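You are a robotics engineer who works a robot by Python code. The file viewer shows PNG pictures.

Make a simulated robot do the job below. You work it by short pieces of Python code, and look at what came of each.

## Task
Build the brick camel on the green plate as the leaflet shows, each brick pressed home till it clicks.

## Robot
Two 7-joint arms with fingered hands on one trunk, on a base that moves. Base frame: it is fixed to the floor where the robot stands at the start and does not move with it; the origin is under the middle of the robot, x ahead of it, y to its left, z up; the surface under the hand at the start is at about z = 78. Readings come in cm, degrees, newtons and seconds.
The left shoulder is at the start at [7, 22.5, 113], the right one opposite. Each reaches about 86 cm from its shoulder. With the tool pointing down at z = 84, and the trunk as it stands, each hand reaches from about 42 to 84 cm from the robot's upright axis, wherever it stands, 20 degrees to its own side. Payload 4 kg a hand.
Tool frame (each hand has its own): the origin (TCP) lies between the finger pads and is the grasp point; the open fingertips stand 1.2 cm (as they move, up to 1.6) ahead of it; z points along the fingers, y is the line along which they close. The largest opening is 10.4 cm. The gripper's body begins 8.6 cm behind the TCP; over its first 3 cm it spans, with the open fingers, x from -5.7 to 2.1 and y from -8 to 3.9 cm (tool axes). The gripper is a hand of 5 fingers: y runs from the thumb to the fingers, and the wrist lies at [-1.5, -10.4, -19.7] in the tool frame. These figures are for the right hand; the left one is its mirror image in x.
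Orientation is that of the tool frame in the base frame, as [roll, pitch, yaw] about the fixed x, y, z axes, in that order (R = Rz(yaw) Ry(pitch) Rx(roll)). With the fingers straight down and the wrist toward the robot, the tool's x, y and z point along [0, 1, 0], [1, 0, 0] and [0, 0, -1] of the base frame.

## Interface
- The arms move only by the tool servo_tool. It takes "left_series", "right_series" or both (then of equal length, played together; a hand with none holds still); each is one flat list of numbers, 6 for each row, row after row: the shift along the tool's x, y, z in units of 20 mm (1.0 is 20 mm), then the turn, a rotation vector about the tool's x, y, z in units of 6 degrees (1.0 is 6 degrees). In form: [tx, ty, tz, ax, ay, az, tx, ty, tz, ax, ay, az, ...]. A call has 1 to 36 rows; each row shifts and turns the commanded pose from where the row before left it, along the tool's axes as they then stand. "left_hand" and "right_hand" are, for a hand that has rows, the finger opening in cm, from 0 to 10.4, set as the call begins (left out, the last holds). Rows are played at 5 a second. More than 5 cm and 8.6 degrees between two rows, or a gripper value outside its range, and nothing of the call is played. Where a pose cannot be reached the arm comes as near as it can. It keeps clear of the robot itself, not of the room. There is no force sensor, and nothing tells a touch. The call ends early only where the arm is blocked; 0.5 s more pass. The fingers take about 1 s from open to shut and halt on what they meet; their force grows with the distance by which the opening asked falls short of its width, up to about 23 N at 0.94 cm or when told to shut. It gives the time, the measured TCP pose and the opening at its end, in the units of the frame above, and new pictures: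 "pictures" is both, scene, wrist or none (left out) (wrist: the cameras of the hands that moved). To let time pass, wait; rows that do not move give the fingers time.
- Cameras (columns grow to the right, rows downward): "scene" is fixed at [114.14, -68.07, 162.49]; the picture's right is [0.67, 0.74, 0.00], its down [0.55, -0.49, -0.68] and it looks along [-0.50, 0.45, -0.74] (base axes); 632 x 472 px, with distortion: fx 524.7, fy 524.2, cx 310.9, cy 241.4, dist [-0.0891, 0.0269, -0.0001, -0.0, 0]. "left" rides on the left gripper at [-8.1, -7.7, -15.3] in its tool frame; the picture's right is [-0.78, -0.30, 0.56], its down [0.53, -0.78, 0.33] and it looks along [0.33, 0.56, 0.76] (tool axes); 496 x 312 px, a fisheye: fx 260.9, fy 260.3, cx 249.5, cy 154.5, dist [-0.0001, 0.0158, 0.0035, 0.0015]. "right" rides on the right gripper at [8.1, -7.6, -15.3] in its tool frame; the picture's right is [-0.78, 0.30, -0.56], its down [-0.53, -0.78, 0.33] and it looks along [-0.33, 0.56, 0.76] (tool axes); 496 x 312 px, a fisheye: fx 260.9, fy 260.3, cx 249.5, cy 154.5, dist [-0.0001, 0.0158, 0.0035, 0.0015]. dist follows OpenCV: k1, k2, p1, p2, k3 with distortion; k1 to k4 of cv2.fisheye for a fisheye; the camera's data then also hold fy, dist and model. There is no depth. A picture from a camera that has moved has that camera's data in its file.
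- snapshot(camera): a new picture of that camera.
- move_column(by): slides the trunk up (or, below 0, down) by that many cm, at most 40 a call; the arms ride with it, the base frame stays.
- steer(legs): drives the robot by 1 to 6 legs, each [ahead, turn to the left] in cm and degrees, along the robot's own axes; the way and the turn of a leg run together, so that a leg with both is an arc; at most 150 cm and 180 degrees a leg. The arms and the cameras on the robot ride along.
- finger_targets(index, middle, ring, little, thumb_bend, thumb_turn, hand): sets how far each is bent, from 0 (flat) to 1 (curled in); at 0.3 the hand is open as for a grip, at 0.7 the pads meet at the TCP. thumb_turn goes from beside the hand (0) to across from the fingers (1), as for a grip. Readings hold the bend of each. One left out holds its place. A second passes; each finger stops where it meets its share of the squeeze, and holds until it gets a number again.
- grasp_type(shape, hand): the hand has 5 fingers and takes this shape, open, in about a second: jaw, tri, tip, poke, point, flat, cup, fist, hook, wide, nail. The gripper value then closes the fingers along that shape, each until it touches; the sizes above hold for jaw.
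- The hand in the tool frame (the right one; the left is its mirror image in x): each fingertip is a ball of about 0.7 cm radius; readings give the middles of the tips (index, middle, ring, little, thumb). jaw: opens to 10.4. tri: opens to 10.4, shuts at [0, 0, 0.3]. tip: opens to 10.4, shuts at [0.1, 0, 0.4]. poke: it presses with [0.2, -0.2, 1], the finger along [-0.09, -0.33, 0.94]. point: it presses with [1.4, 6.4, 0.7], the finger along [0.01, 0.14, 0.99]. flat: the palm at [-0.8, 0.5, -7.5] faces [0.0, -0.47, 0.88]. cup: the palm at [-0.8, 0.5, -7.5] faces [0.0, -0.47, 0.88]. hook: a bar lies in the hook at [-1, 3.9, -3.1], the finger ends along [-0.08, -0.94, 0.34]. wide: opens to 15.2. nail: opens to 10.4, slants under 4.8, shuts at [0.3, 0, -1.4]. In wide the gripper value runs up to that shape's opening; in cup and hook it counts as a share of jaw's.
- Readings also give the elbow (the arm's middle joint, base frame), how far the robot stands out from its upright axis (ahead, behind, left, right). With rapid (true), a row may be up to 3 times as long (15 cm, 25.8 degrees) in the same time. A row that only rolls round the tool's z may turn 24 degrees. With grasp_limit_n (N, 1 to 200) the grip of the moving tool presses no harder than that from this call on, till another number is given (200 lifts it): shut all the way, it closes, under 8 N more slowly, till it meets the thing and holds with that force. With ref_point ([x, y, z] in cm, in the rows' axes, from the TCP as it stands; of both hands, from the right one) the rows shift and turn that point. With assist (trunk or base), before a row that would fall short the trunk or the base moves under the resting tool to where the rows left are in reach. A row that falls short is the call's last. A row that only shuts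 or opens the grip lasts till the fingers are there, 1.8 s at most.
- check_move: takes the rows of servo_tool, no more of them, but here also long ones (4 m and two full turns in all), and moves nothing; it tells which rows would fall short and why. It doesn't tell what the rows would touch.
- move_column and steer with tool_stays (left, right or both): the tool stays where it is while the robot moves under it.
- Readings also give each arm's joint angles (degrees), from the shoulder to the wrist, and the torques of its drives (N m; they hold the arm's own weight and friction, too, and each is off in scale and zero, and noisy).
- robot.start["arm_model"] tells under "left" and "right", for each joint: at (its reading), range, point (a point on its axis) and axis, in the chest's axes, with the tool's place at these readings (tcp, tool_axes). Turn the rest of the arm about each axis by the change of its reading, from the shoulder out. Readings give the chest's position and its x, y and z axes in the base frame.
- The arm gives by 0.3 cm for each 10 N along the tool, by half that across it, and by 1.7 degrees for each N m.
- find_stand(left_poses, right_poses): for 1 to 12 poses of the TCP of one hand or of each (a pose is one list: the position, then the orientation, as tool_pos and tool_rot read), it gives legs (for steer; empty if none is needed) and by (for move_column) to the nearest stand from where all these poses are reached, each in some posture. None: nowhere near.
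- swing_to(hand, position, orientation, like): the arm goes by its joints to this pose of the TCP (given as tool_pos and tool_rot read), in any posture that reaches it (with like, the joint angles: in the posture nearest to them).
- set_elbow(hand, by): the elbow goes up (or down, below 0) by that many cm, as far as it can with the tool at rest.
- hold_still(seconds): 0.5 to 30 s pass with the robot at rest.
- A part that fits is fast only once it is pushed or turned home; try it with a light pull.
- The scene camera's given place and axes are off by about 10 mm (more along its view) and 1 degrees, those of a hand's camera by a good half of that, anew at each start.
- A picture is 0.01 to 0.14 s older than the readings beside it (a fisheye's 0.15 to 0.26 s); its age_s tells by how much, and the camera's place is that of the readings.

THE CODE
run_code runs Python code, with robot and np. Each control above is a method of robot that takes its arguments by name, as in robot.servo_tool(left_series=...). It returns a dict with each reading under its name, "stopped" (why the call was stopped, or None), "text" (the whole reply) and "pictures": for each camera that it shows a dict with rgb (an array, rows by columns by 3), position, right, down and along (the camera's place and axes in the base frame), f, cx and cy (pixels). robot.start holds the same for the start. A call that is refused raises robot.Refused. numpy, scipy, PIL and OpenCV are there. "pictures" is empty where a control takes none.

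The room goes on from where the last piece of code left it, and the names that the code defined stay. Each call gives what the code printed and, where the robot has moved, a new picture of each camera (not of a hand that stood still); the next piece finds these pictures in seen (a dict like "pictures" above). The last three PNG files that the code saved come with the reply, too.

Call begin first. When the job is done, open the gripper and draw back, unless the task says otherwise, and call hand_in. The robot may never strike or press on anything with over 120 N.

Request:
begin()

```text
The code runs in /workdir/runs/start0.
t: 0.0
left_tool_pos: [55.69, -0.22, 110.59]
left_tool_rot: [179.9, -0.1, 90.0]
left_gripper_width: 10.34
left_shape: jaw
left_bend: [0.3, 0.3, 0.3, 0.3, 0.3, 0.97]
left_fingertips: [[-0.62, 5.79, 0.3], [1.11, 5.93, 0.43], [2.82, 6.02, 0.06], [4.29, 5.7, -1.91], [0.04, -5.94, 0.2]]
left_joint angles: [84.9, 7.8, -51.6, 93.0, 44.7, -115.2, 59.8]
left_joint torques: [17.76, -0.23, 5.22, 1.01, -0.58, 0.49, 0.17]
left_elbow: [39.88, 25.24, 111.28]
right_tool_pos: [32.82, -47.02, 106.97]
right_tool_rot: [-180.0, 0.0, 90.0]
right_gripper_width: 10.37
right_shape: jaw
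right_bend: [0.3, 0.3, 0.3, 0.3, 0.3, 0.97]
right_fingertips: [[0.67, 5.77, 0.33], [-1.11, 5.83, 0.41], [-2.79, 5.86, 0.0], [-4.27, 5.7, -1.87], [0.02, -5.89, 0.21]]
right_joint angles: [-9.7, 65.4, 63.1, 124.8, 83.6, -110.4, 13.2]
right_joint torques: [3.01, 14.07, 4.18, -2.31, -0.14, 0.91, 0.1]
right_elbow: [5.79, -53.28, 101.01]
trunk travel left (down, up): [-62.5, 31.5]
robot x, y, heading: [0.38, 0.1, -0.5]
stands out: [63.3, 27.0, 32.4, 59.7]
chest position: [0.09, -0.01, 113.03]
chest axes: [[1.0, 0.0, -0.0002], [0.0, 1.0, 0.0002], [0.0002, -0.0002, 1.0]]
at 0 s; pictures: scene, right, left
```

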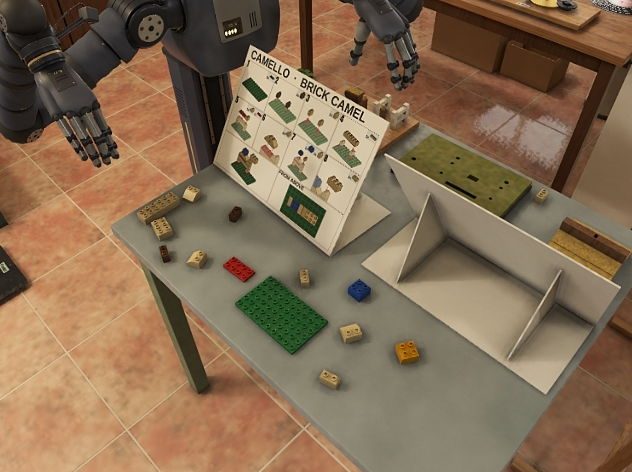

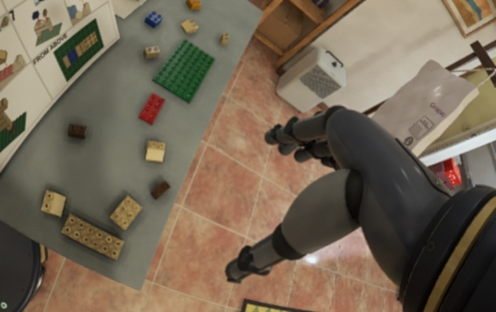

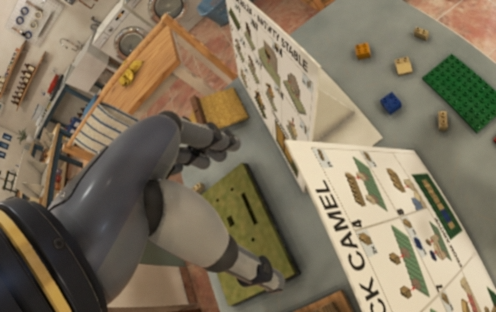

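```python
from PIL import Image
import cv2, json
print(robot.start.keys())
P=robot.start['pictures']
for k,v in P.items():
    print(k,{a:(b if a!='rgb' else b.shape) for a,b in v.items()})
print(robot.start['arm_model'])
def sv(img,name,box=None,s=3):
    im=Image.fromarray(img)
    if box: im=im.crop(box)
    im=im.resize((int(im.width*s),int(im.height*s)),Image.LANCZOS)
    im.save(name)
sv(P['scene']['rgb'],'a.png',(200,35,400,265),5)
sv(P['scene']['rgb'],'b.png',(100,160,440,410),4)
sv(P['right']['rgb'],'c.png',(0,0,270,312),4)
```

```text
dict_keys(['stopped', 'text', 't', 'left_tool_pos', 'left_tool_rot', 'left_gripper_width', 'left_shape', 'left_bend', 'left_fingertips', 'left_joint angles', 'left_joint torques', 'left_elbow', 'right_tool_pos', 'right_tool_rot', 'right_gripper_width', 'right_shape', 'right_bend', 'right_fingertips', 'right_joint angles', 'right_joint torques', 'right_elbow', 'trunk travel left (down, up)', 'robot x, y, heading', 'stands out', 'chest position', 'chest axes', 'pictures', 'arm_model'])
scene {'position': array([114.14, -68.07, 162.49]), 'right': array([0.6701, 0.7423, 0.    ]), 'down': array([ 0.5467, -0.4936, -0.6764]), 'along': array([-0.502 ,  0.4532, -0.7366]), 'f': 524.7, 'cx': 310.9, 'cy': 241.4, 'fy': 524.2, 'dist': array([-0.0891,  0.0269, -0.0001, -0.    ,  0.    ]), 'model': 'radial', 'age_s': 0.066, 'rgb': (472, 632, 3)}
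right {'position': array([ 25.13, -38.9 , 122.17]), 'right': array([ 0.297 , -0.7754,  0.5573]), 'down': array([-0.7761, -0.536 , -0.3322]), 'along': array([ 0.5562, -0.3339, -0.761 ]), 'f': 260.9, 'cx': 249.5, 'cy': 154.5, 'fy': 260.3, 'dist': array([-0.0001,  0.0158,  0.0035,  0.0015]), 'model': 'fisheye', 'age_s': 0.174, 'rgb': (312, 496, 3)}
left {'position': array([ 48.21,  -8.52, 125.7 ]), 'right': array([-0.2946, -0.7755, -0.5584]), 'down': array([-0.7773,  0.5343, -0.3321]), 'along': array([ 0.5559,  0.3361, -0.7602]), 'f': 260.9, 'cx': 249.5, 'cy': 154.5, 'fy': 260.3, 'dist': array([-0.0001,  0.0158,  0.0035,  0.0015]), 'model': 'fisheye', 'age_s': 0.175, 'rgb': (312, 496, 3)}
{'left': {'at': [84.89, 7.76, -51.56, 93.03, 44.75, -115.17, 59.77], 'range': [[-66.0, 170.0], [-23.0, 147.0], [-147.0, 147.0], [2.0, 144.0], [-164.0, 164.0], [-115.0, 115.0], [-172.0, 172.0]], 'point': [[6.98, 15.52, 0.0], [6.98, 22.52, 0.0], [16.75, 23.86, -0.87], [39.87, 25.43, -1.68], [42.93, 17.86, 4.29], [45.21, 1.37, 17.23], [48.52, 1.37, 12.84]], 'axis': [[0.0, -1.0, 0.0002], [0.0889, 0.0002, 0.996], [-0.9869, -0.1351, 0.0881], [0.014, -0.6161, -0.7875], [-0.1082, 0.7821, -0.6137], [-0.6898, -0.5036, -0.5202], [-0.6019, -0.0004, 0.7986]], 'slides': [False, False, False, False, False, False, False], 'tcp': [55.66, -0.12, -2.49], 'tool_axes': [[-0.0004, 1.0, 0.0002], [1.0, 0.0004, 0.0001], [0.0001, 0.0002, -1.0]]}, 'right': {'at': [-9.71, 65.38, 63.11, 124.8, 83.57, -110.43, 13.2], 'range': [[-66.0, 170.0], [-23.0, 147.0], [-147.0, 147.0], [2.0, 144.0], [-164.0, 164.0], [-115.0, 115.0], [-172.0, 172.0]], 'point': [[6.98, -15.48, 0.01], [6.98, -22.48, 0.01], [6.29, -31.48, -4.05], [5.83, -53.22, -12.09], [11.52, -53.02, -3.72], [22.45, -48.51, 13.73], [25.76, -48.51, 9.34]], 'axis': [[0.0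, -1.0, 0.0002], [-0.9857, 0.0, 0.1686], [-0.0702, -0.9092, -0.4104], [-0.8098, -0.1883, 0.5557], [0.5184, 0.214, 0.8279], [0.1825, -0.9736, 0.1373], [0.6019, 0.0001, -0.7986]], 'slides': [False, False, False, False, False, False, False], 'tcp': [32.9, -47.01, -5.99], 'tool_axes': [[-0.0001, 1.0, 0.0001], [1.0, 0.0001, 0.0001], [0.0001, 0.0001, -1.0]]}}
at 0 s; pictures: a.png, b.png, c.png
```

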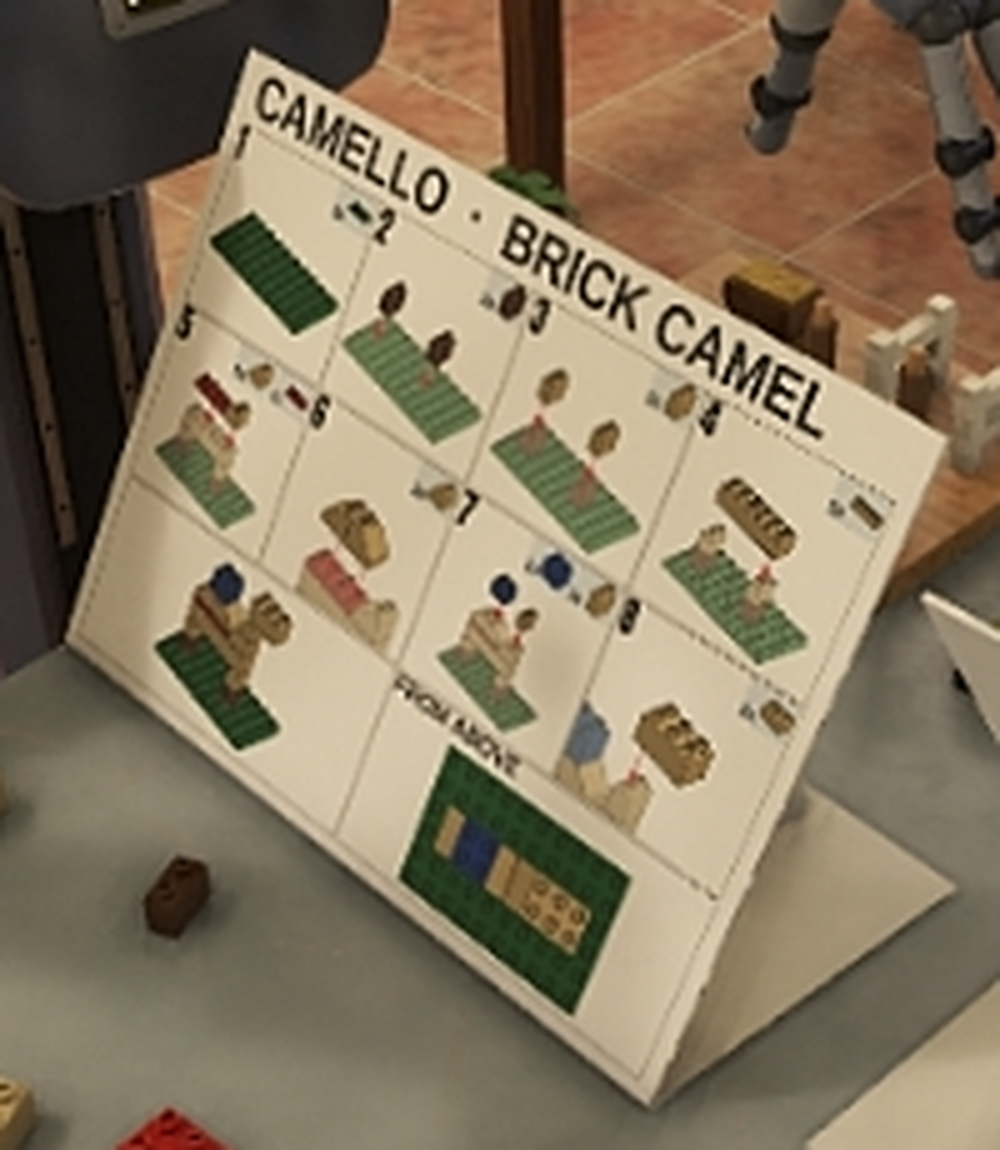

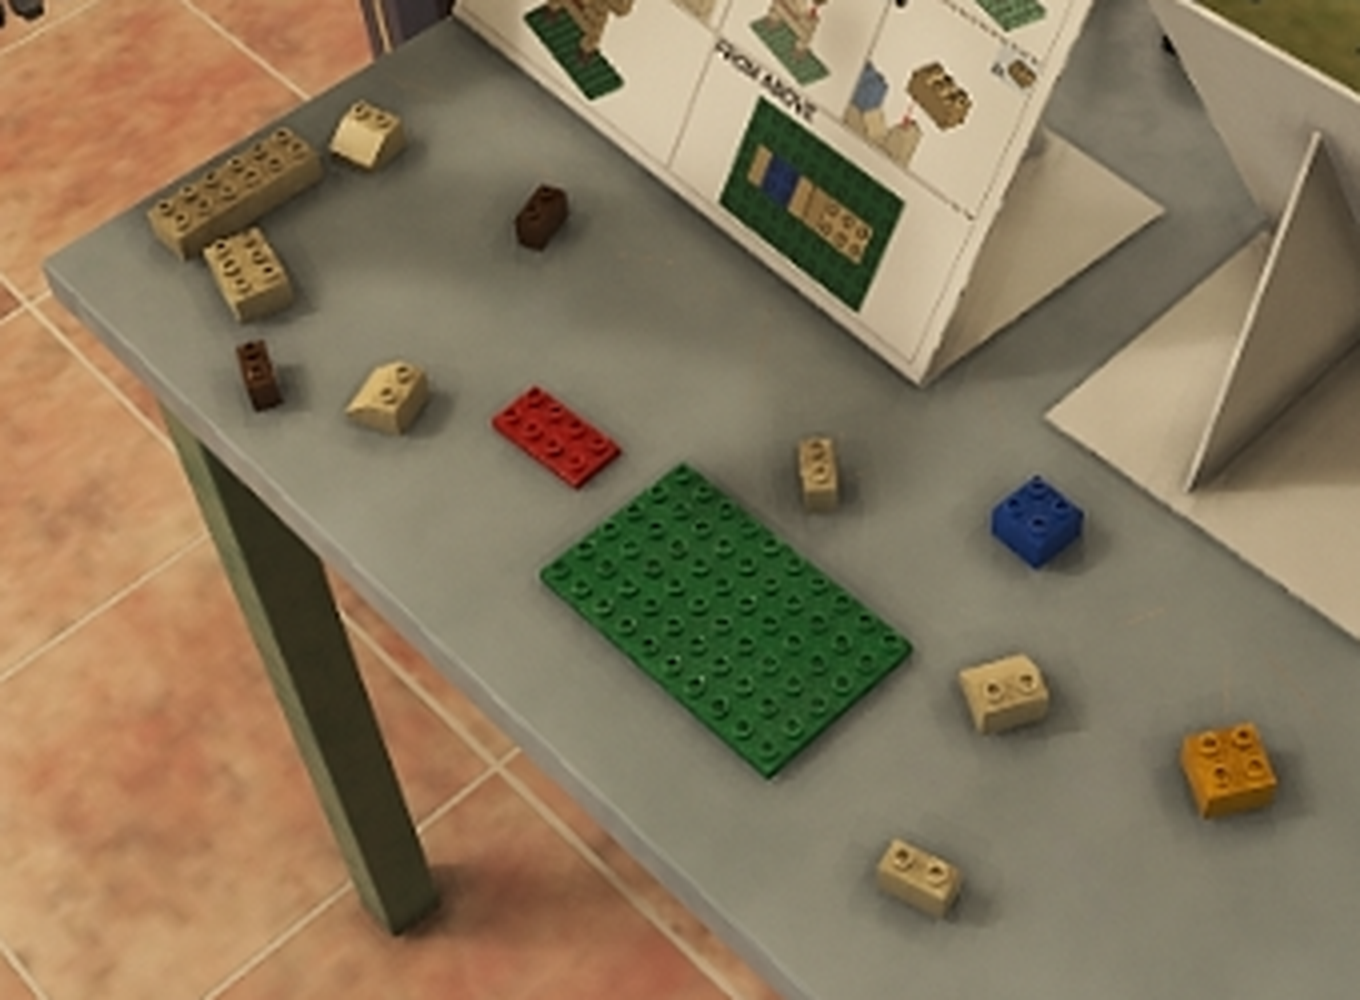

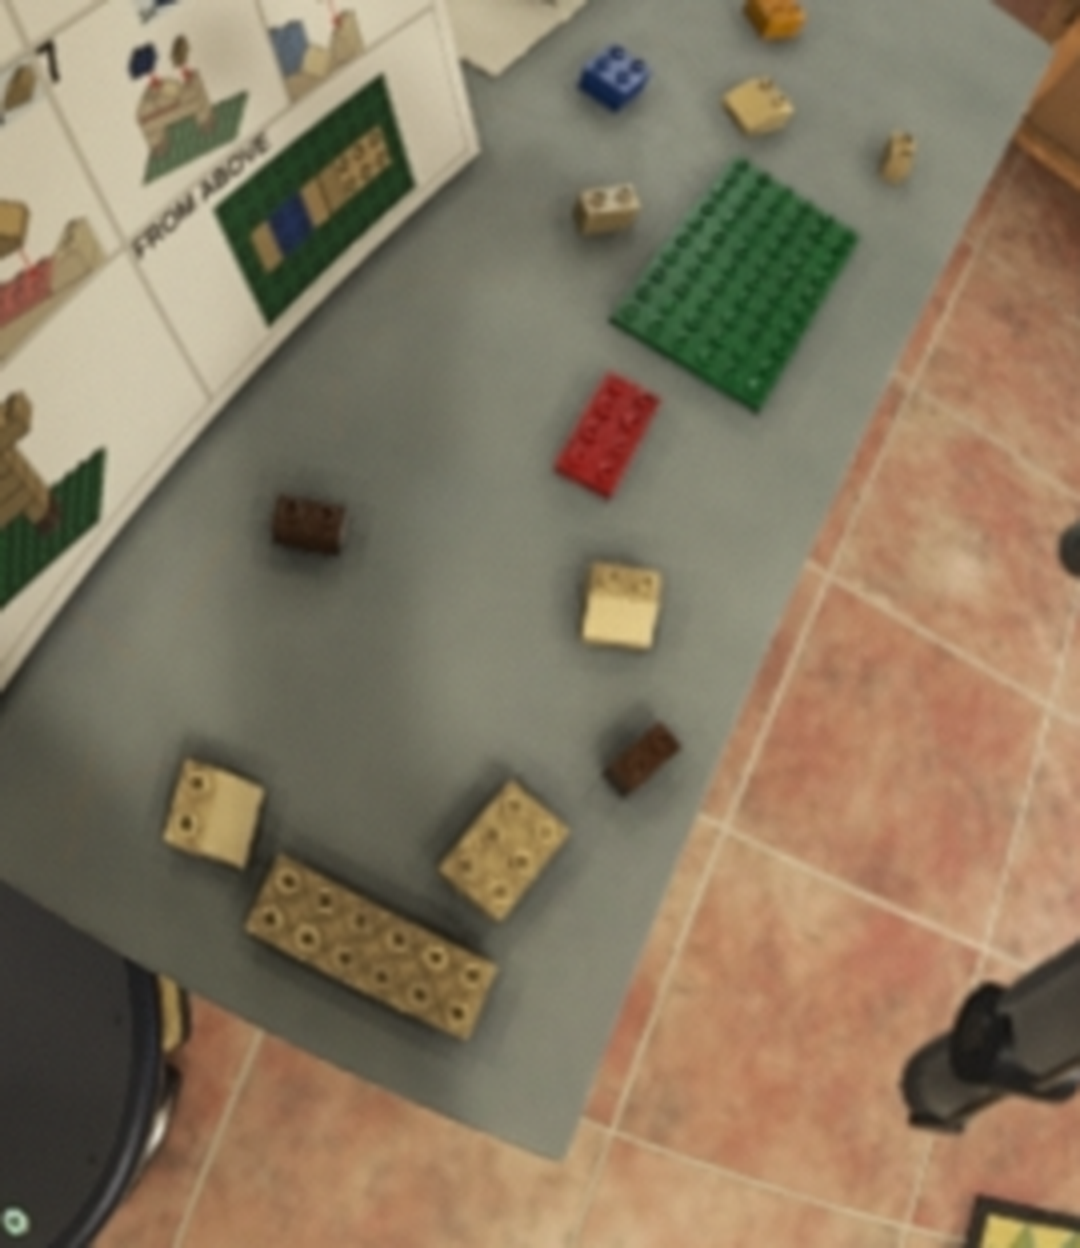

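```python
from scipy.spatial.transform import Rotation as Rot
from scipy.optimize import least_squares
np.set_printoptions(precision=2,suppress=True,linewidth=160)
def camR(c):
    M=np.stack([c['right'],c['down'],c['along']],1)
    u,s,vt=np.linalg.svd(M); return u@vt
def Kof(c): return np.array([[c['f'],0,c['cx']],[0,c['fy'],c['cy']],[0,0,1.]])
def rays_cam(c,px):
    px=np.array(px,float).reshape(-1,2)
    if c['model']=='fisheye':
        x=(px[:,0]-c['cx'])/c['f']; y=(px[:,1]-c['cy'])/c['fy']
        td=np.hypot(x,y); th=td.copy(); k=c['dist']
        for i in range(20):
            th=td/(1+k[0]*th**2+k[1]*th**4+k[2]*th**6+k[3]*th**8)
        s=np.sin(th)/np.maximum(td,1e-9)
        return np.stack([x*s,y*s,np.cos(th)],1)
    else:
        u=cv2.undistortPoints(px.reshape(-1,1,2),Kof(c),np.array(c['dist'])).reshape(-1,2)
        d=np.c_[u,np.ones(len(u))]; return d/np.linalg.norm(d,axis=1,keepdims=True)
def rays(c,px): return rays_cam(c,px)@camR(c).T
def onz(c,px,z):
    d=rays(c,px); p=np.array(c['position'])
    return p+d*((z-p[2])/d[:,2])[:,None]
def proj_cam(c,q):
    q=np.array(q,float).reshape(-1,3)
    k=c['dist']
    if c['model']=='fisheye':
        r=np.hypot(q[:,0],q[:,1]); th=np.arctan2(r,q[:,2])
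        td=th*(1+k[0]*th**2+k[1]*th**4+k[2]*th**6+k[3]*th**8)
        s=td/np.maximum(r,1e-9)
        return np.stack([c['cx']+c['f']*q[:,0]*s,c['cy']+c['fy']*q[:,1]*s],1)
    x=q[:,0]/q[:,2]; y=q[:,1]/q[:,2]; r2=x*x+y*y
    g=1+k[0]*r2+k[1]*r2**2+k[4]*r2**3
    xd=x*g+2*k[2]*x*y+k[3]*(r2+2*x*x); yd=y*g+k[2]*(r2+2*y*y)+2*k[3]*x*y
    return np.stack([c['cx']+c['f']*xd,c['cy']+c['fy']*yd],1)
def proj(c,X):
    X=np.array(X,float).reshape(-1,3)
    return proj_cam(c,(X-np.array(c['position']))@camR(c))
def tri(obs):
    A=np.zeros((3,3)); b=np.zeros(3)
    for c,px in obs:
        d=rays(c,px)[0]; M=np.eye(3)-np.outer(d,d); A+=M; b+=M@np.array(c['position'])
    return np.linalg.solve(A,b)
def ortho(c,x0,x1,y0,y1,z,s=20):
    # picture: right=+x, up=+y
    xs=np.arange(x0,x1,1/s); ys=np.arange(y1,y0,-1/s)
    X,Y=np.meshgrid(xs,ys)
    px=proj(c,np.stack([X.ravel(),Y.ravel(),np.full(X.size,z)],1)).astype(np.float32)
    return cv2.remap(c['rgb'],px[:,0].reshape(X.shape),px[:,1].reshape(X.shape),cv2.INTER_CUBIC)
S=P['scene']
b=lambda x,y:(100+x/4-0.375,160+y/4-0.375)
cc=lambda x,y:(x/4-0.375,y/4-0.375)
for n,(p,q) in dict(A=((541,572),(757,410)),B=((686,462),(611,320)),C=((913,648),(744,157)),D=((770,775),(860,234)),tab=((45,262),(562,1160))).items():
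    print(n,tri([(S,b(*p)),(P['right'],cc(*q))]),onz(S,b(*p),78),onz(P['right'],cc(*q),78))
print('leaflet',onz(S,[(213,163),(330.5,256)],78))
print(tri([(S,(389.5,122.5)),(P['left'],(286,141))]))
print('other',onz(S,[(361,264),(545,392)],78))
Image.fromarray(ortho(S,20,110,-50,50,78,12)).save('a.png')
```

```text
A [ 59.25 -39.78  79.11] [[ 58.69 -38.29  78.  ]] [[ 59.7  -40.85  78.  ]]
B [ 58.82 -30.51  79.11] [[ 58.07 -28.53  78.  ]] [[ 59.09 -31.67  78.  ]]
C [ 74.87 -29.82  79.26] [[ 74.28 -27.69  78.  ]] [[ 75.5  -30.98  78.  ]]
D [ 75.32 -38.82  79.05] [[ 74.96 -37.34  78.  ]] [[ 75.99 -39.85  78.  ]]
tab [ 23.31 -47.68  79.51] [[ 22.25 -46.56  78.  ]] [[ 22.86 -48.85  78.  ]]
leaflet [[ 19.67 -16.41  78.  ]
 [ 62.49 -15.82  78.  ]]
[ 62.6   -2.82 105.43]
other [[ 68.42 -12.59  78.  ]
 [111.    -9.63  78.  ]]
at 0 s; pictures: a.png
```

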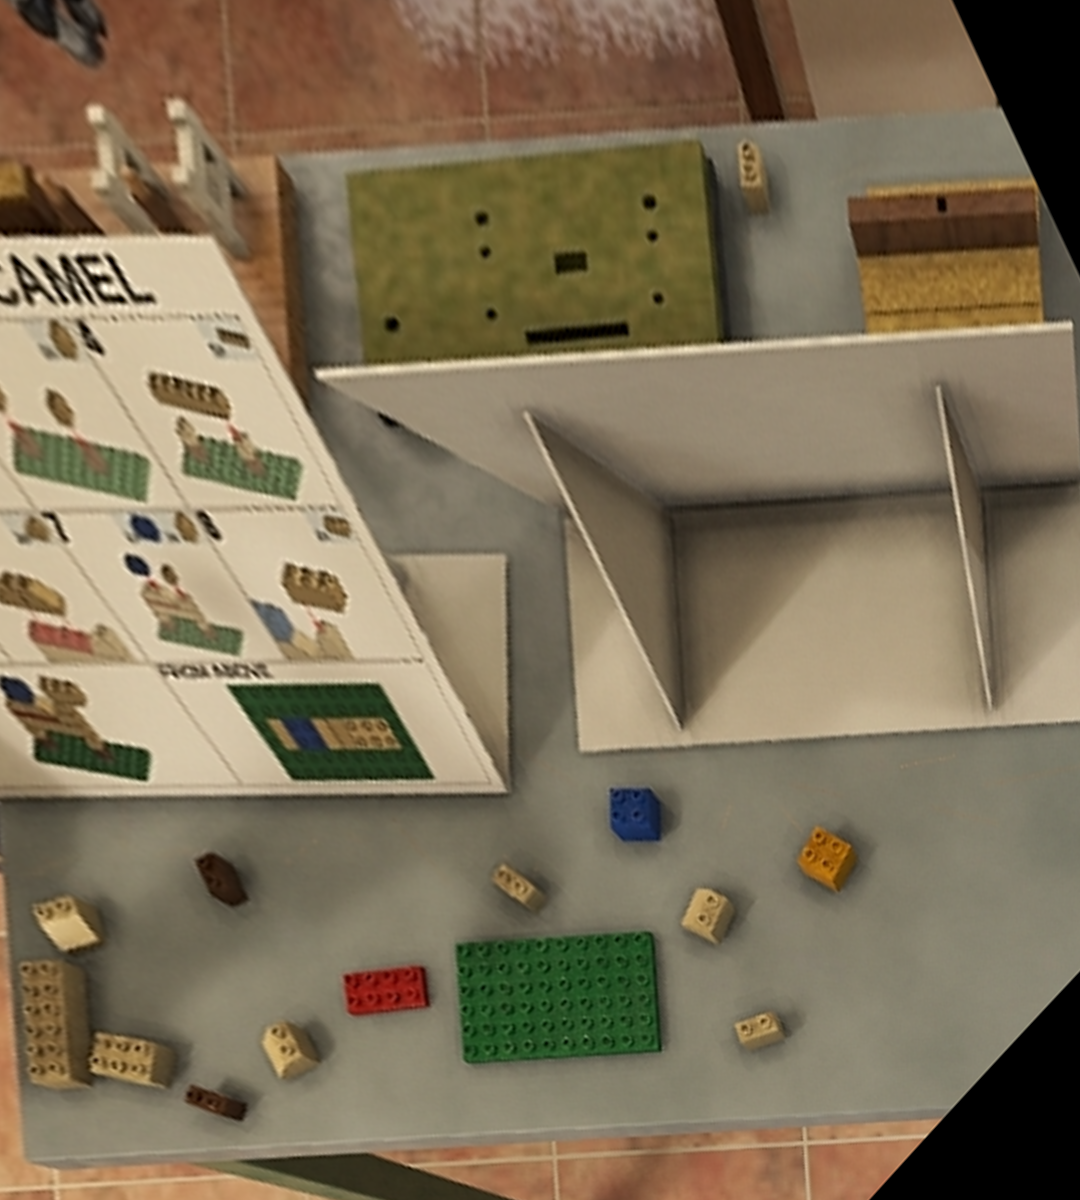

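```python
import time
ST={'last':robot.start}
def Rrpy(r): return Rot.from_euler('xyz',r,degrees=True).as_matrix()
def rpy(R): return Rot.from_matrix(R).as_euler('xyz',degrees=True)
def pose(h='right',r=None):
    r=r or ST['last']
    return np.array(r[h+'_tool_pos'],float),Rrpy(r[h+'_tool_rot'])
def Rdown(yaw): return Rrpy([180,0,yaw])
def rows_between(p0,R0,p1,R1,step=2.5,rstep=6,nmin=1):
    rv=Rot.from_matrix(R0.T@R1).as_rotvec()
    n=int(max(nmin,np.ceil(np.linalg.norm(p1-p0)/step),np.ceil(np.degrees(np.linalg.norm(rv))/rstep)))
    out=[];R=R0.copy()
    for i in range(n):
        out.append(list(R.T@((p1-p0)/n)/2)+list(np.degrees(rv)/n/6))
        R=R@Rot.from_rotvec(rv/n).as_matrix()
    return out
def flat(rows): return [float(x) for r in rows for x in r]
def chk(wps,h='right'):
    p,R=pose(h); rows=[]
    for p1,R1 in wps:
        p1=np.array(p1,float); rows+=rows_between(p,R,p1,R1,step=12,rstep=25); p,R=p1,R1
    r=robot.check_move(**{h+'_series':flat(rows)})
    return r['text']
for yaw in (150,180,200):
    print(yaw,chk([((45,-30,100),Rdown(yaw))]))
print(robot.find_stand(right_poses=[[67,-35,82,180,0,90],[67,-35,82,180,0,180]])['text'])
print(robot.find_stand(left_poses=[[82,35,80,180,0,90]])['text'])
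```

```text
150 every row is in reach
right fingertips at the last pose, as now bent (base frame): [[47.5, -24.7, 99.7], [49.0, -25.4, 99.6], [50.5, -26.3, 100.0], [51.7, -27.2, 101.9], [42.1, -35.1, 99.8]]
180 every row is in reach
right fingertips at the last pose, as now bent (base frame): [[44.5, -24.2, 99.7], [46.2, -24.1, 99.6], [47.9, -24.1, 100.0], [49.4, -24.3, 101.9], [45.1, -35.9, 99.8]]
200 every row is in reach
right fingertips at the last pose, as now bent (base frame): [[42.5, -24.8, 99.7], [44.1, -24.1, 99.6], [45.7, -23.5, 100.0], [47.2, -23.2, 101.9], [47.1, -35.5, 99.8]]
legs: [[0.0, -18.4], [23.72, 0.0], [0.0, 18.4]]
by: 20.0
legs: [[0.0, 49.4], [69.15, 0.0], [0.0, -49.4]]
by: 0.0
at 0 s; pictures: scene
```

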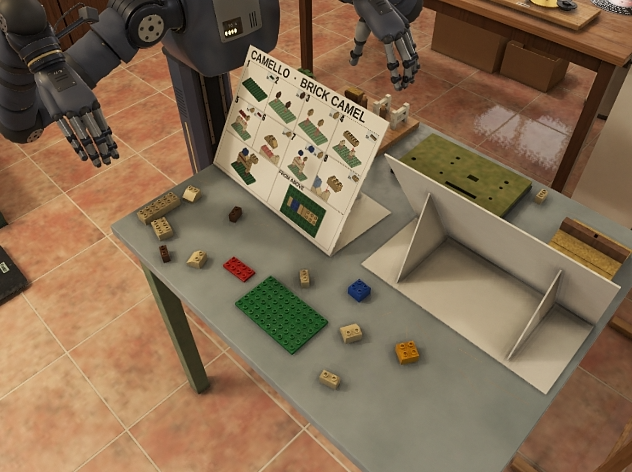

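```python
CAMT={}
for h in ('right','left'):
    p,R=pose(h,robot.start); c=P[h]
    CAMT[h]=(R.T@(c['position']-p),R.T@camR(c))
print(CAMT)
def mv(wps,h='right',step=2.5,rstep=6,pics=None,hand=None,pad=0,**kw):
    p,R=pose(h); rows=[]
    for p1,R1 in wps:
        p1=np.array(p1,float); rows+=rows_between(p,R,p1,R1,step,rstep); p,R=p1,R1
    rows+=[[0]*6]*pad
    while rows:
        a={h+'_series':flat(rows[:36])}; rows=rows[36:]
        if hand is not None: a[h+'_hand']=hand
        if pics and not rows: a['pictures']=pics
        r=robot.servo_tool(**a,**kw); ST['last']=r
        if r['stopped']: print('STOPPED',r['stopped']); break
    q,Q=pose(h)
    e=q-p; er=np.degrees(Rot.from_matrix(Q@R.T).as_rotvec())
    if np.linalg.norm(e)>0.25 or np.linalg.norm(er)>1: print('  err',e,er)
    return r
def viewpose(T,v,d,px,roll,h='right'):
    v=np.array(v,float); v/=np.linalg.norm(v)
    t,Rc=CAMT[h]; a=Rc@rays_cam(P[h],px)[0]
    R0=Rot.align_vectors([v,[0,0,-1]],[a,[0,0,1]],weights=[1000,1])[0].as_matrix()
    R=Rot.from_rotvec(v*np.radians(roll)).as_matrix()@R0
    return np.array(T)-v*d-R@t,R
HB=np.array([[x,y,z] for x in(-5.8,2.4) for y in(-6.8,7.4) for z in(-12.9,1.1)]+[[8.1+a,-7.6+b_,-15.3+c_] for a in(-2,2) for b_ in(-2,2) for c_ in(-2,2)]+[[-1.5,-10.4,-19.7]])
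nL=np.array([0,-0.892,0.452]); L0=np.array([40,-17.3,79])
for px in ((200,110),(130,130)):
  for d in (20,25):
    for roll in (-30,0,30):
        p,R=viewpose([42,-9,95],-nL,d,px,roll)
        W=HB@R.T+p
        print(px,d,roll,p,rpy(R),'clear',((W-L0)@nL).min().round(1),W[:,2].min().round(1),chk([(p,R)])[:60])
```

```text
{'right': (array([  8.12,  -7.69, -15.2 ]), array([[-0.78, -0.54, -0.33],
       [ 0.3 , -0.78,  0.56],
       [-0.56,  0.33,  0.76]])), 'left': (array([ -8.27,  -7.45, -15.14]), array([[-0.78,  0.53,  0.33],
       [-0.3 , -0.78,  0.55],
       [ 0.56,  0.33,  0.76]]))}
(200, 110) 20 -30 [ 49.31 -10.79  97.32] [ 162.68   29.16 -156.77] clear -3.4 93.5 every row is in reach
right fingertips at the last pose, as 
(200, 110) 20 0 [ 48.96 -12.52  93.91] [ 155.42    3.37 -172.67] clear -3.4 89.9 every row is in reach
right fingertips at the last pose, as 
(200, 110) 20 30 [ 46.75 -13.94  91.11] [155.21 -23.32 173.55] clear -3.4 85.3 every row is in reach
right fingertips at the last pose, as 
(200, 110) 25 -30 [ 49.31 -15.25  99.58] [ 162.68   29.16 -156.77] clear 1.6 95.7 every row is in reach
right fingertips at the last pose, as 
(200, 110) 25 0 [ 48.96 -16.98  96.17] [ 155.42    3.37 -172.67] clear 1.6 92.2 every row is in reach
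right fingertips at the last pose, as 
(200, 110) 25 30 [ 46.75 -18.4   93.37] [155.21 -23.32 173.55] clear 1.6 87.5 every row is in reach
right fingertips at the last pose, as 
(130, 130) 20 -30 [ 51.04 -10.84  99.76] [ 142.66   19.54 -176.01] clear -0.8 94.3 every row is in reach
right fingertips at the last pose, as 
(130, 130) 20 0 [ 51.54 -13.09  95.32] [143.98  -7.12 170.33] clear -0.8 89.8 every row is in reach
right fingertips at the last pose, as 
(130, 130) 20 30 [ 49.48 -15.15  91.25] [152.73 -32.55 153.47] clear -0.8 84.7 every row is in reach
right fingertips at the last pose, as 
(130, 130) 25 -30 [ 51.04 -15.3  102.02] [ 142.66   19.54 -176.01] clear 4.2 96.5 every row is in reach
right fingertips at the last pose, as 
(130, 130) 25 0 [ 51.54 -17.55  97.58] [143.98  -7.12 170.33] clear 4.2 92.0 every row is in reach
right fingertips at the last pose, as 
(130, 130) 25 30 [ 49.48 -19.61  93.51] [152.73 -32.55 153.47] clear 4.2 86.9 every row is in reach
right fingertips at the last pose, as
at 0 s; pictures: scene
```

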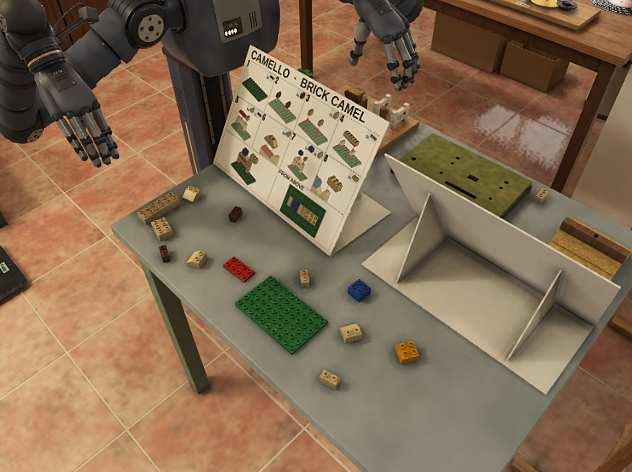

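```python
r=robot.grasp_type(shape='fist',hand='right'); ST['last']=r
HF=np.array([[x,y,z] for x in(-5.8,2.8) for y in(-5.2,4.1) for z in(-12.9,-1.2)]+[[8.1+a,-7.6+b_,-15.3+c_] for a in(-2,2) for b_ in(-2,2) for c_ in(-2,2)]+[[-1.5,-10.4,-19.7]])
p,R=viewpose([42,-9,95],-nL,24,(130,130),0)
print(((HF@R.T+p-L0)@nL).min())
r=mv([((45,-35,104),Rdown(140)),(p,R)],pics='wrist')
print(r['text'])
LV=[r['pictures']['right']]
sv(LV[-1]['rgb'],'a.png',None,3)
```

```text
6.646506103975308
  err [-1.45 -4.11  1.44] [-8.19  1.71 -6.18]
t: 5.5
left_tool_pos: [55.65, -0.25, 110.61]
left_tool_rot: [179.9, -0.1, 90.0]
left_gripper_width: 10.34
left_shape: jaw
left_bend: [0.3, 0.3, 0.3, 0.3, 0.3, 0.97]
left_fingertips: [[-0.62, 5.79, 0.3], [1.11, 5.93, 0.43], [2.82, 6.02, 0.06], [4.29, 5.7, -1.91], [0.04, -5.94, 0.2]]
left_joint angles: [85.2, 7.6, -51.5, 92.8, 44.8, -115.3, 59.7]
left_joint torques: [17.68, -0.18, 5.23, 1.02, -0.6, 0.52, 0.14]
left_elbow: [40.05, 25.41, 111.3]
right_tool_pos: [50.09, -20.77, 98.57]
right_tool_rot: [152.4, -6.9, 163.1]
right_gripper_width: 0.0
right_shape: fist
right_bend: [1.0, 1.0, 1.0, 1.0, 0.85, 0.84]
right_fingertips: [[0.56, -0.48, -5.66], [-0.97, -0.66, -5.6], [-2.45, -1.01, -6.14], [-3.76, -1.01, -6.59], [1.99, 1.76, -1.86]]
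right_joint angles: [-64.5, 112.5, 54.3, 100.6, 165.0, -45.8, -76.5]
right_joint torques: [11.07, 4.63, 7.45, -2.89, 0.86, 0.21, 0.06]
right_elbow: [20.37, -52.4, 117.9]
right hand out of reach, approached as far as the arm can: row 17 (row 17: joint 1, 5 at its end (1 is at the shoulder); short by 2.4 cm and 5.0 degrees)
right joints allow a turn about the tool's z of: [70.0, 0.0]
trunk travel left (down, up): [-62.5, 31.5]
robot x, y, heading: [0.38, 0.1, -0.5]
stands out: [63.3, 27.0, 32.3, 59.8]
chest position: [-0.02, -0.06, 112.75]
chest axes: [[1.0, 0.0, 0.0003], [0.0, 1.0, 0.0002], [-0.0003, -0.0002, 1.0]]
at 5 s; pictures: scene, right, a.png
```

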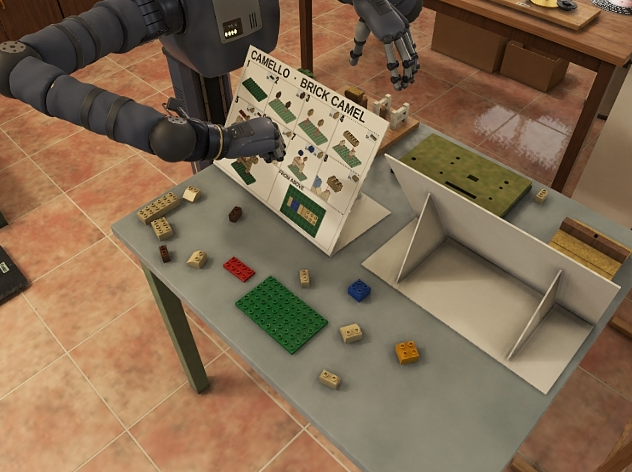

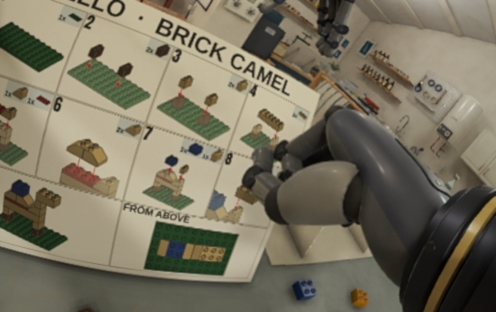

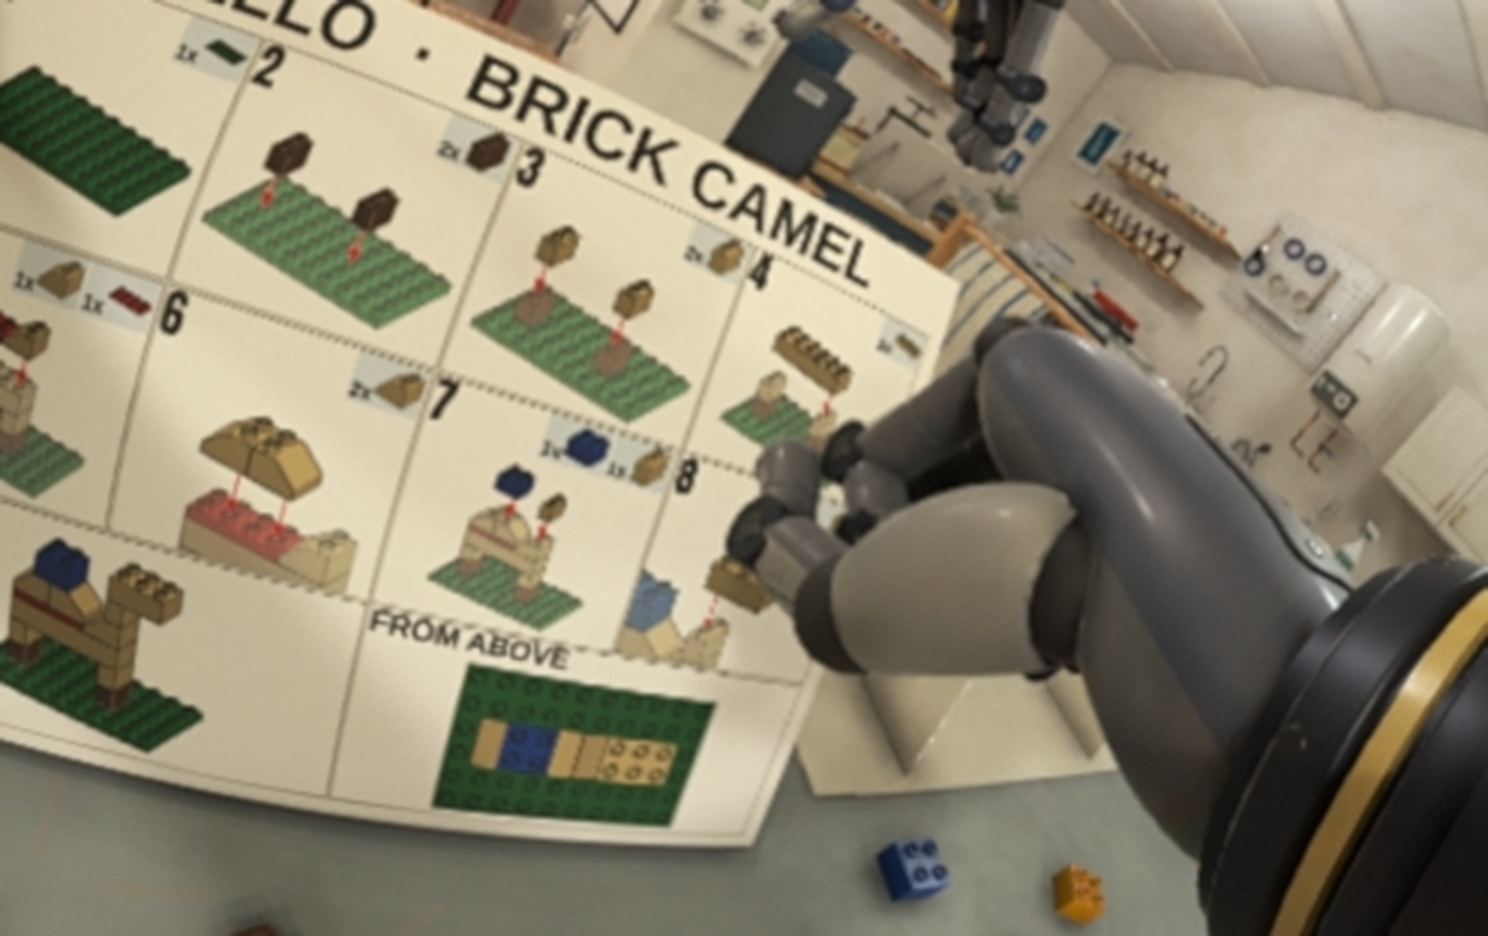

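```python
def rect(c,u0,u1,v0,v1,s=30):
    up=np.array([0,0.452,0.892])
    us=np.arange(u0,u1,1/s); vs=np.arange(v1,v0,-1/s)
    U,V=np.meshgrid(us,vs)
    X=L0*[0,1,1]+U.ravel()[:,None]*np.array([1,0,0])+V.ravel()[:,None]*up
    px=proj(c,X).astype(np.float32)
    return cv2.remap(c['rgb'],px[:,0].reshape(U.shape),px[:,1].reshape(U.shape),cv2.INTER_CUBIC)
p,R=pose()
r=mv([(p+[5,0,0],R)],pics='wrist'); print(r['text'][-900:])
p,R=pose()
print(((HF@R.T+p-L0)@nL).min())
r=mv([(p+[5,2,0],R)],pics='wrist'); print(r['text'][-900:])
LV.append(r['pictures']['right'])
Image.fromarray(rect(LV[-1],38,65,-1,28,45)).save('a.png')
Image.fromarray(rect(LV[0],19,50,-1,28,45)).save('b.png')
```

```text
err [-4.52 -0.07  0.09] [-0.39  0.43  0.16]
tool_pos: [50.57, -20.84, 98.66]
right_tool_rot: [152.9, -7.2, 163.2]
right_gripper_width: 0.0
right_shape: fist
right_bend: [1.0, 1.0, 1.0, 1.0, 0.85, 0.84]
right_fingertips: [[0.56, -0.48, -5.66], [-0.97, -0.66, -5.6], [-2.45, -1.01, -6.14], [-3.76, -1.01, -6.59], [1.99, 1.76, -1.86]]
right_joint angles: [-64.8, 113.6, 54.7, 99.4, 165.0, -46.2, -75.9]
right_joint torques: [10.53, 4.98, 7.51, -3.14, 0.85, 0.31, 0.07]
right_elbow: [20.92, -52.06, 117.95]
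right hand out of reach, approached as far as the arm can: row 1 (row 1: joint 1, 5 at its end (1 is at the shoulder); short by 1.9 cm and 0.0 degrees)
right joints allow a turn about the tool's z of: [70.0, 0.0]
trunk travel left (down, up): [-62.5, 31.5]
robot x, y, heading: [0.38, 0.1, -0.5]
stands out: [63.3, 27.0, 32.3, 59.5]
chest position: [-0.06, 0.03, 112.72]
chest axes: [[1.0, 0.0, -0.0004], [0.0, 1.0, 0.0], [0.0004, 0.0, 1.0]]
10.247973302322608
  err [-4.29 -1.57  0.26] [-0.31 -0.32 -0.58]
ol_pos: [51.28, -20.41, 98.92]
right_tool_rot: [153.1, -6.8, 162.6]
right_gripper_width: 0.0
right_shape: fist
right_bend: [1.0, 1.0, 1.0, 1.0, 0.85, 0.84]
right_fingertips: [[0.56, -0.48, -5.66], [-0.97, -0.66, -5.6], [-2.45, -1.01, -6.14], [-3.76, -1.01, -6.59], [1.99, 1.76, -1.86]]
right_joint angles: [-65.0, 114.7, 55.1, 98.7, 165.0, -45.5, -75.5]
right_joint torques: [11.59, 3.92, 7.5, -2.52, 0.9, 0.3, 0.01]
right_elbow: [21.3, -51.85, 118.34]
right hand out of reach, approached as far as the arm can: row 1 (row 1: joint 1, 5 at its end (1 is at the shoulder); short by 1.1 cm and 1.0 degrees)
right joints allow a turn about the tool's z of: [70.0, 0.0]
trunk travel left (down, up): [-62.5, 31.5]
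robot x, y, heading: [0.38, 0.1, -0.5]
stands out: [63.3, 27.0, 32.3, 59.2]
chest position: [-0.08, 0.0, 112.72]
chest axes: [[1.0, 0.0, -0.0001], [0.0, 1.0, 0.0002], [0.0001, -0.0002, 1.0]]
at 7 s; pictures: scene, right, a.png, b.png
```

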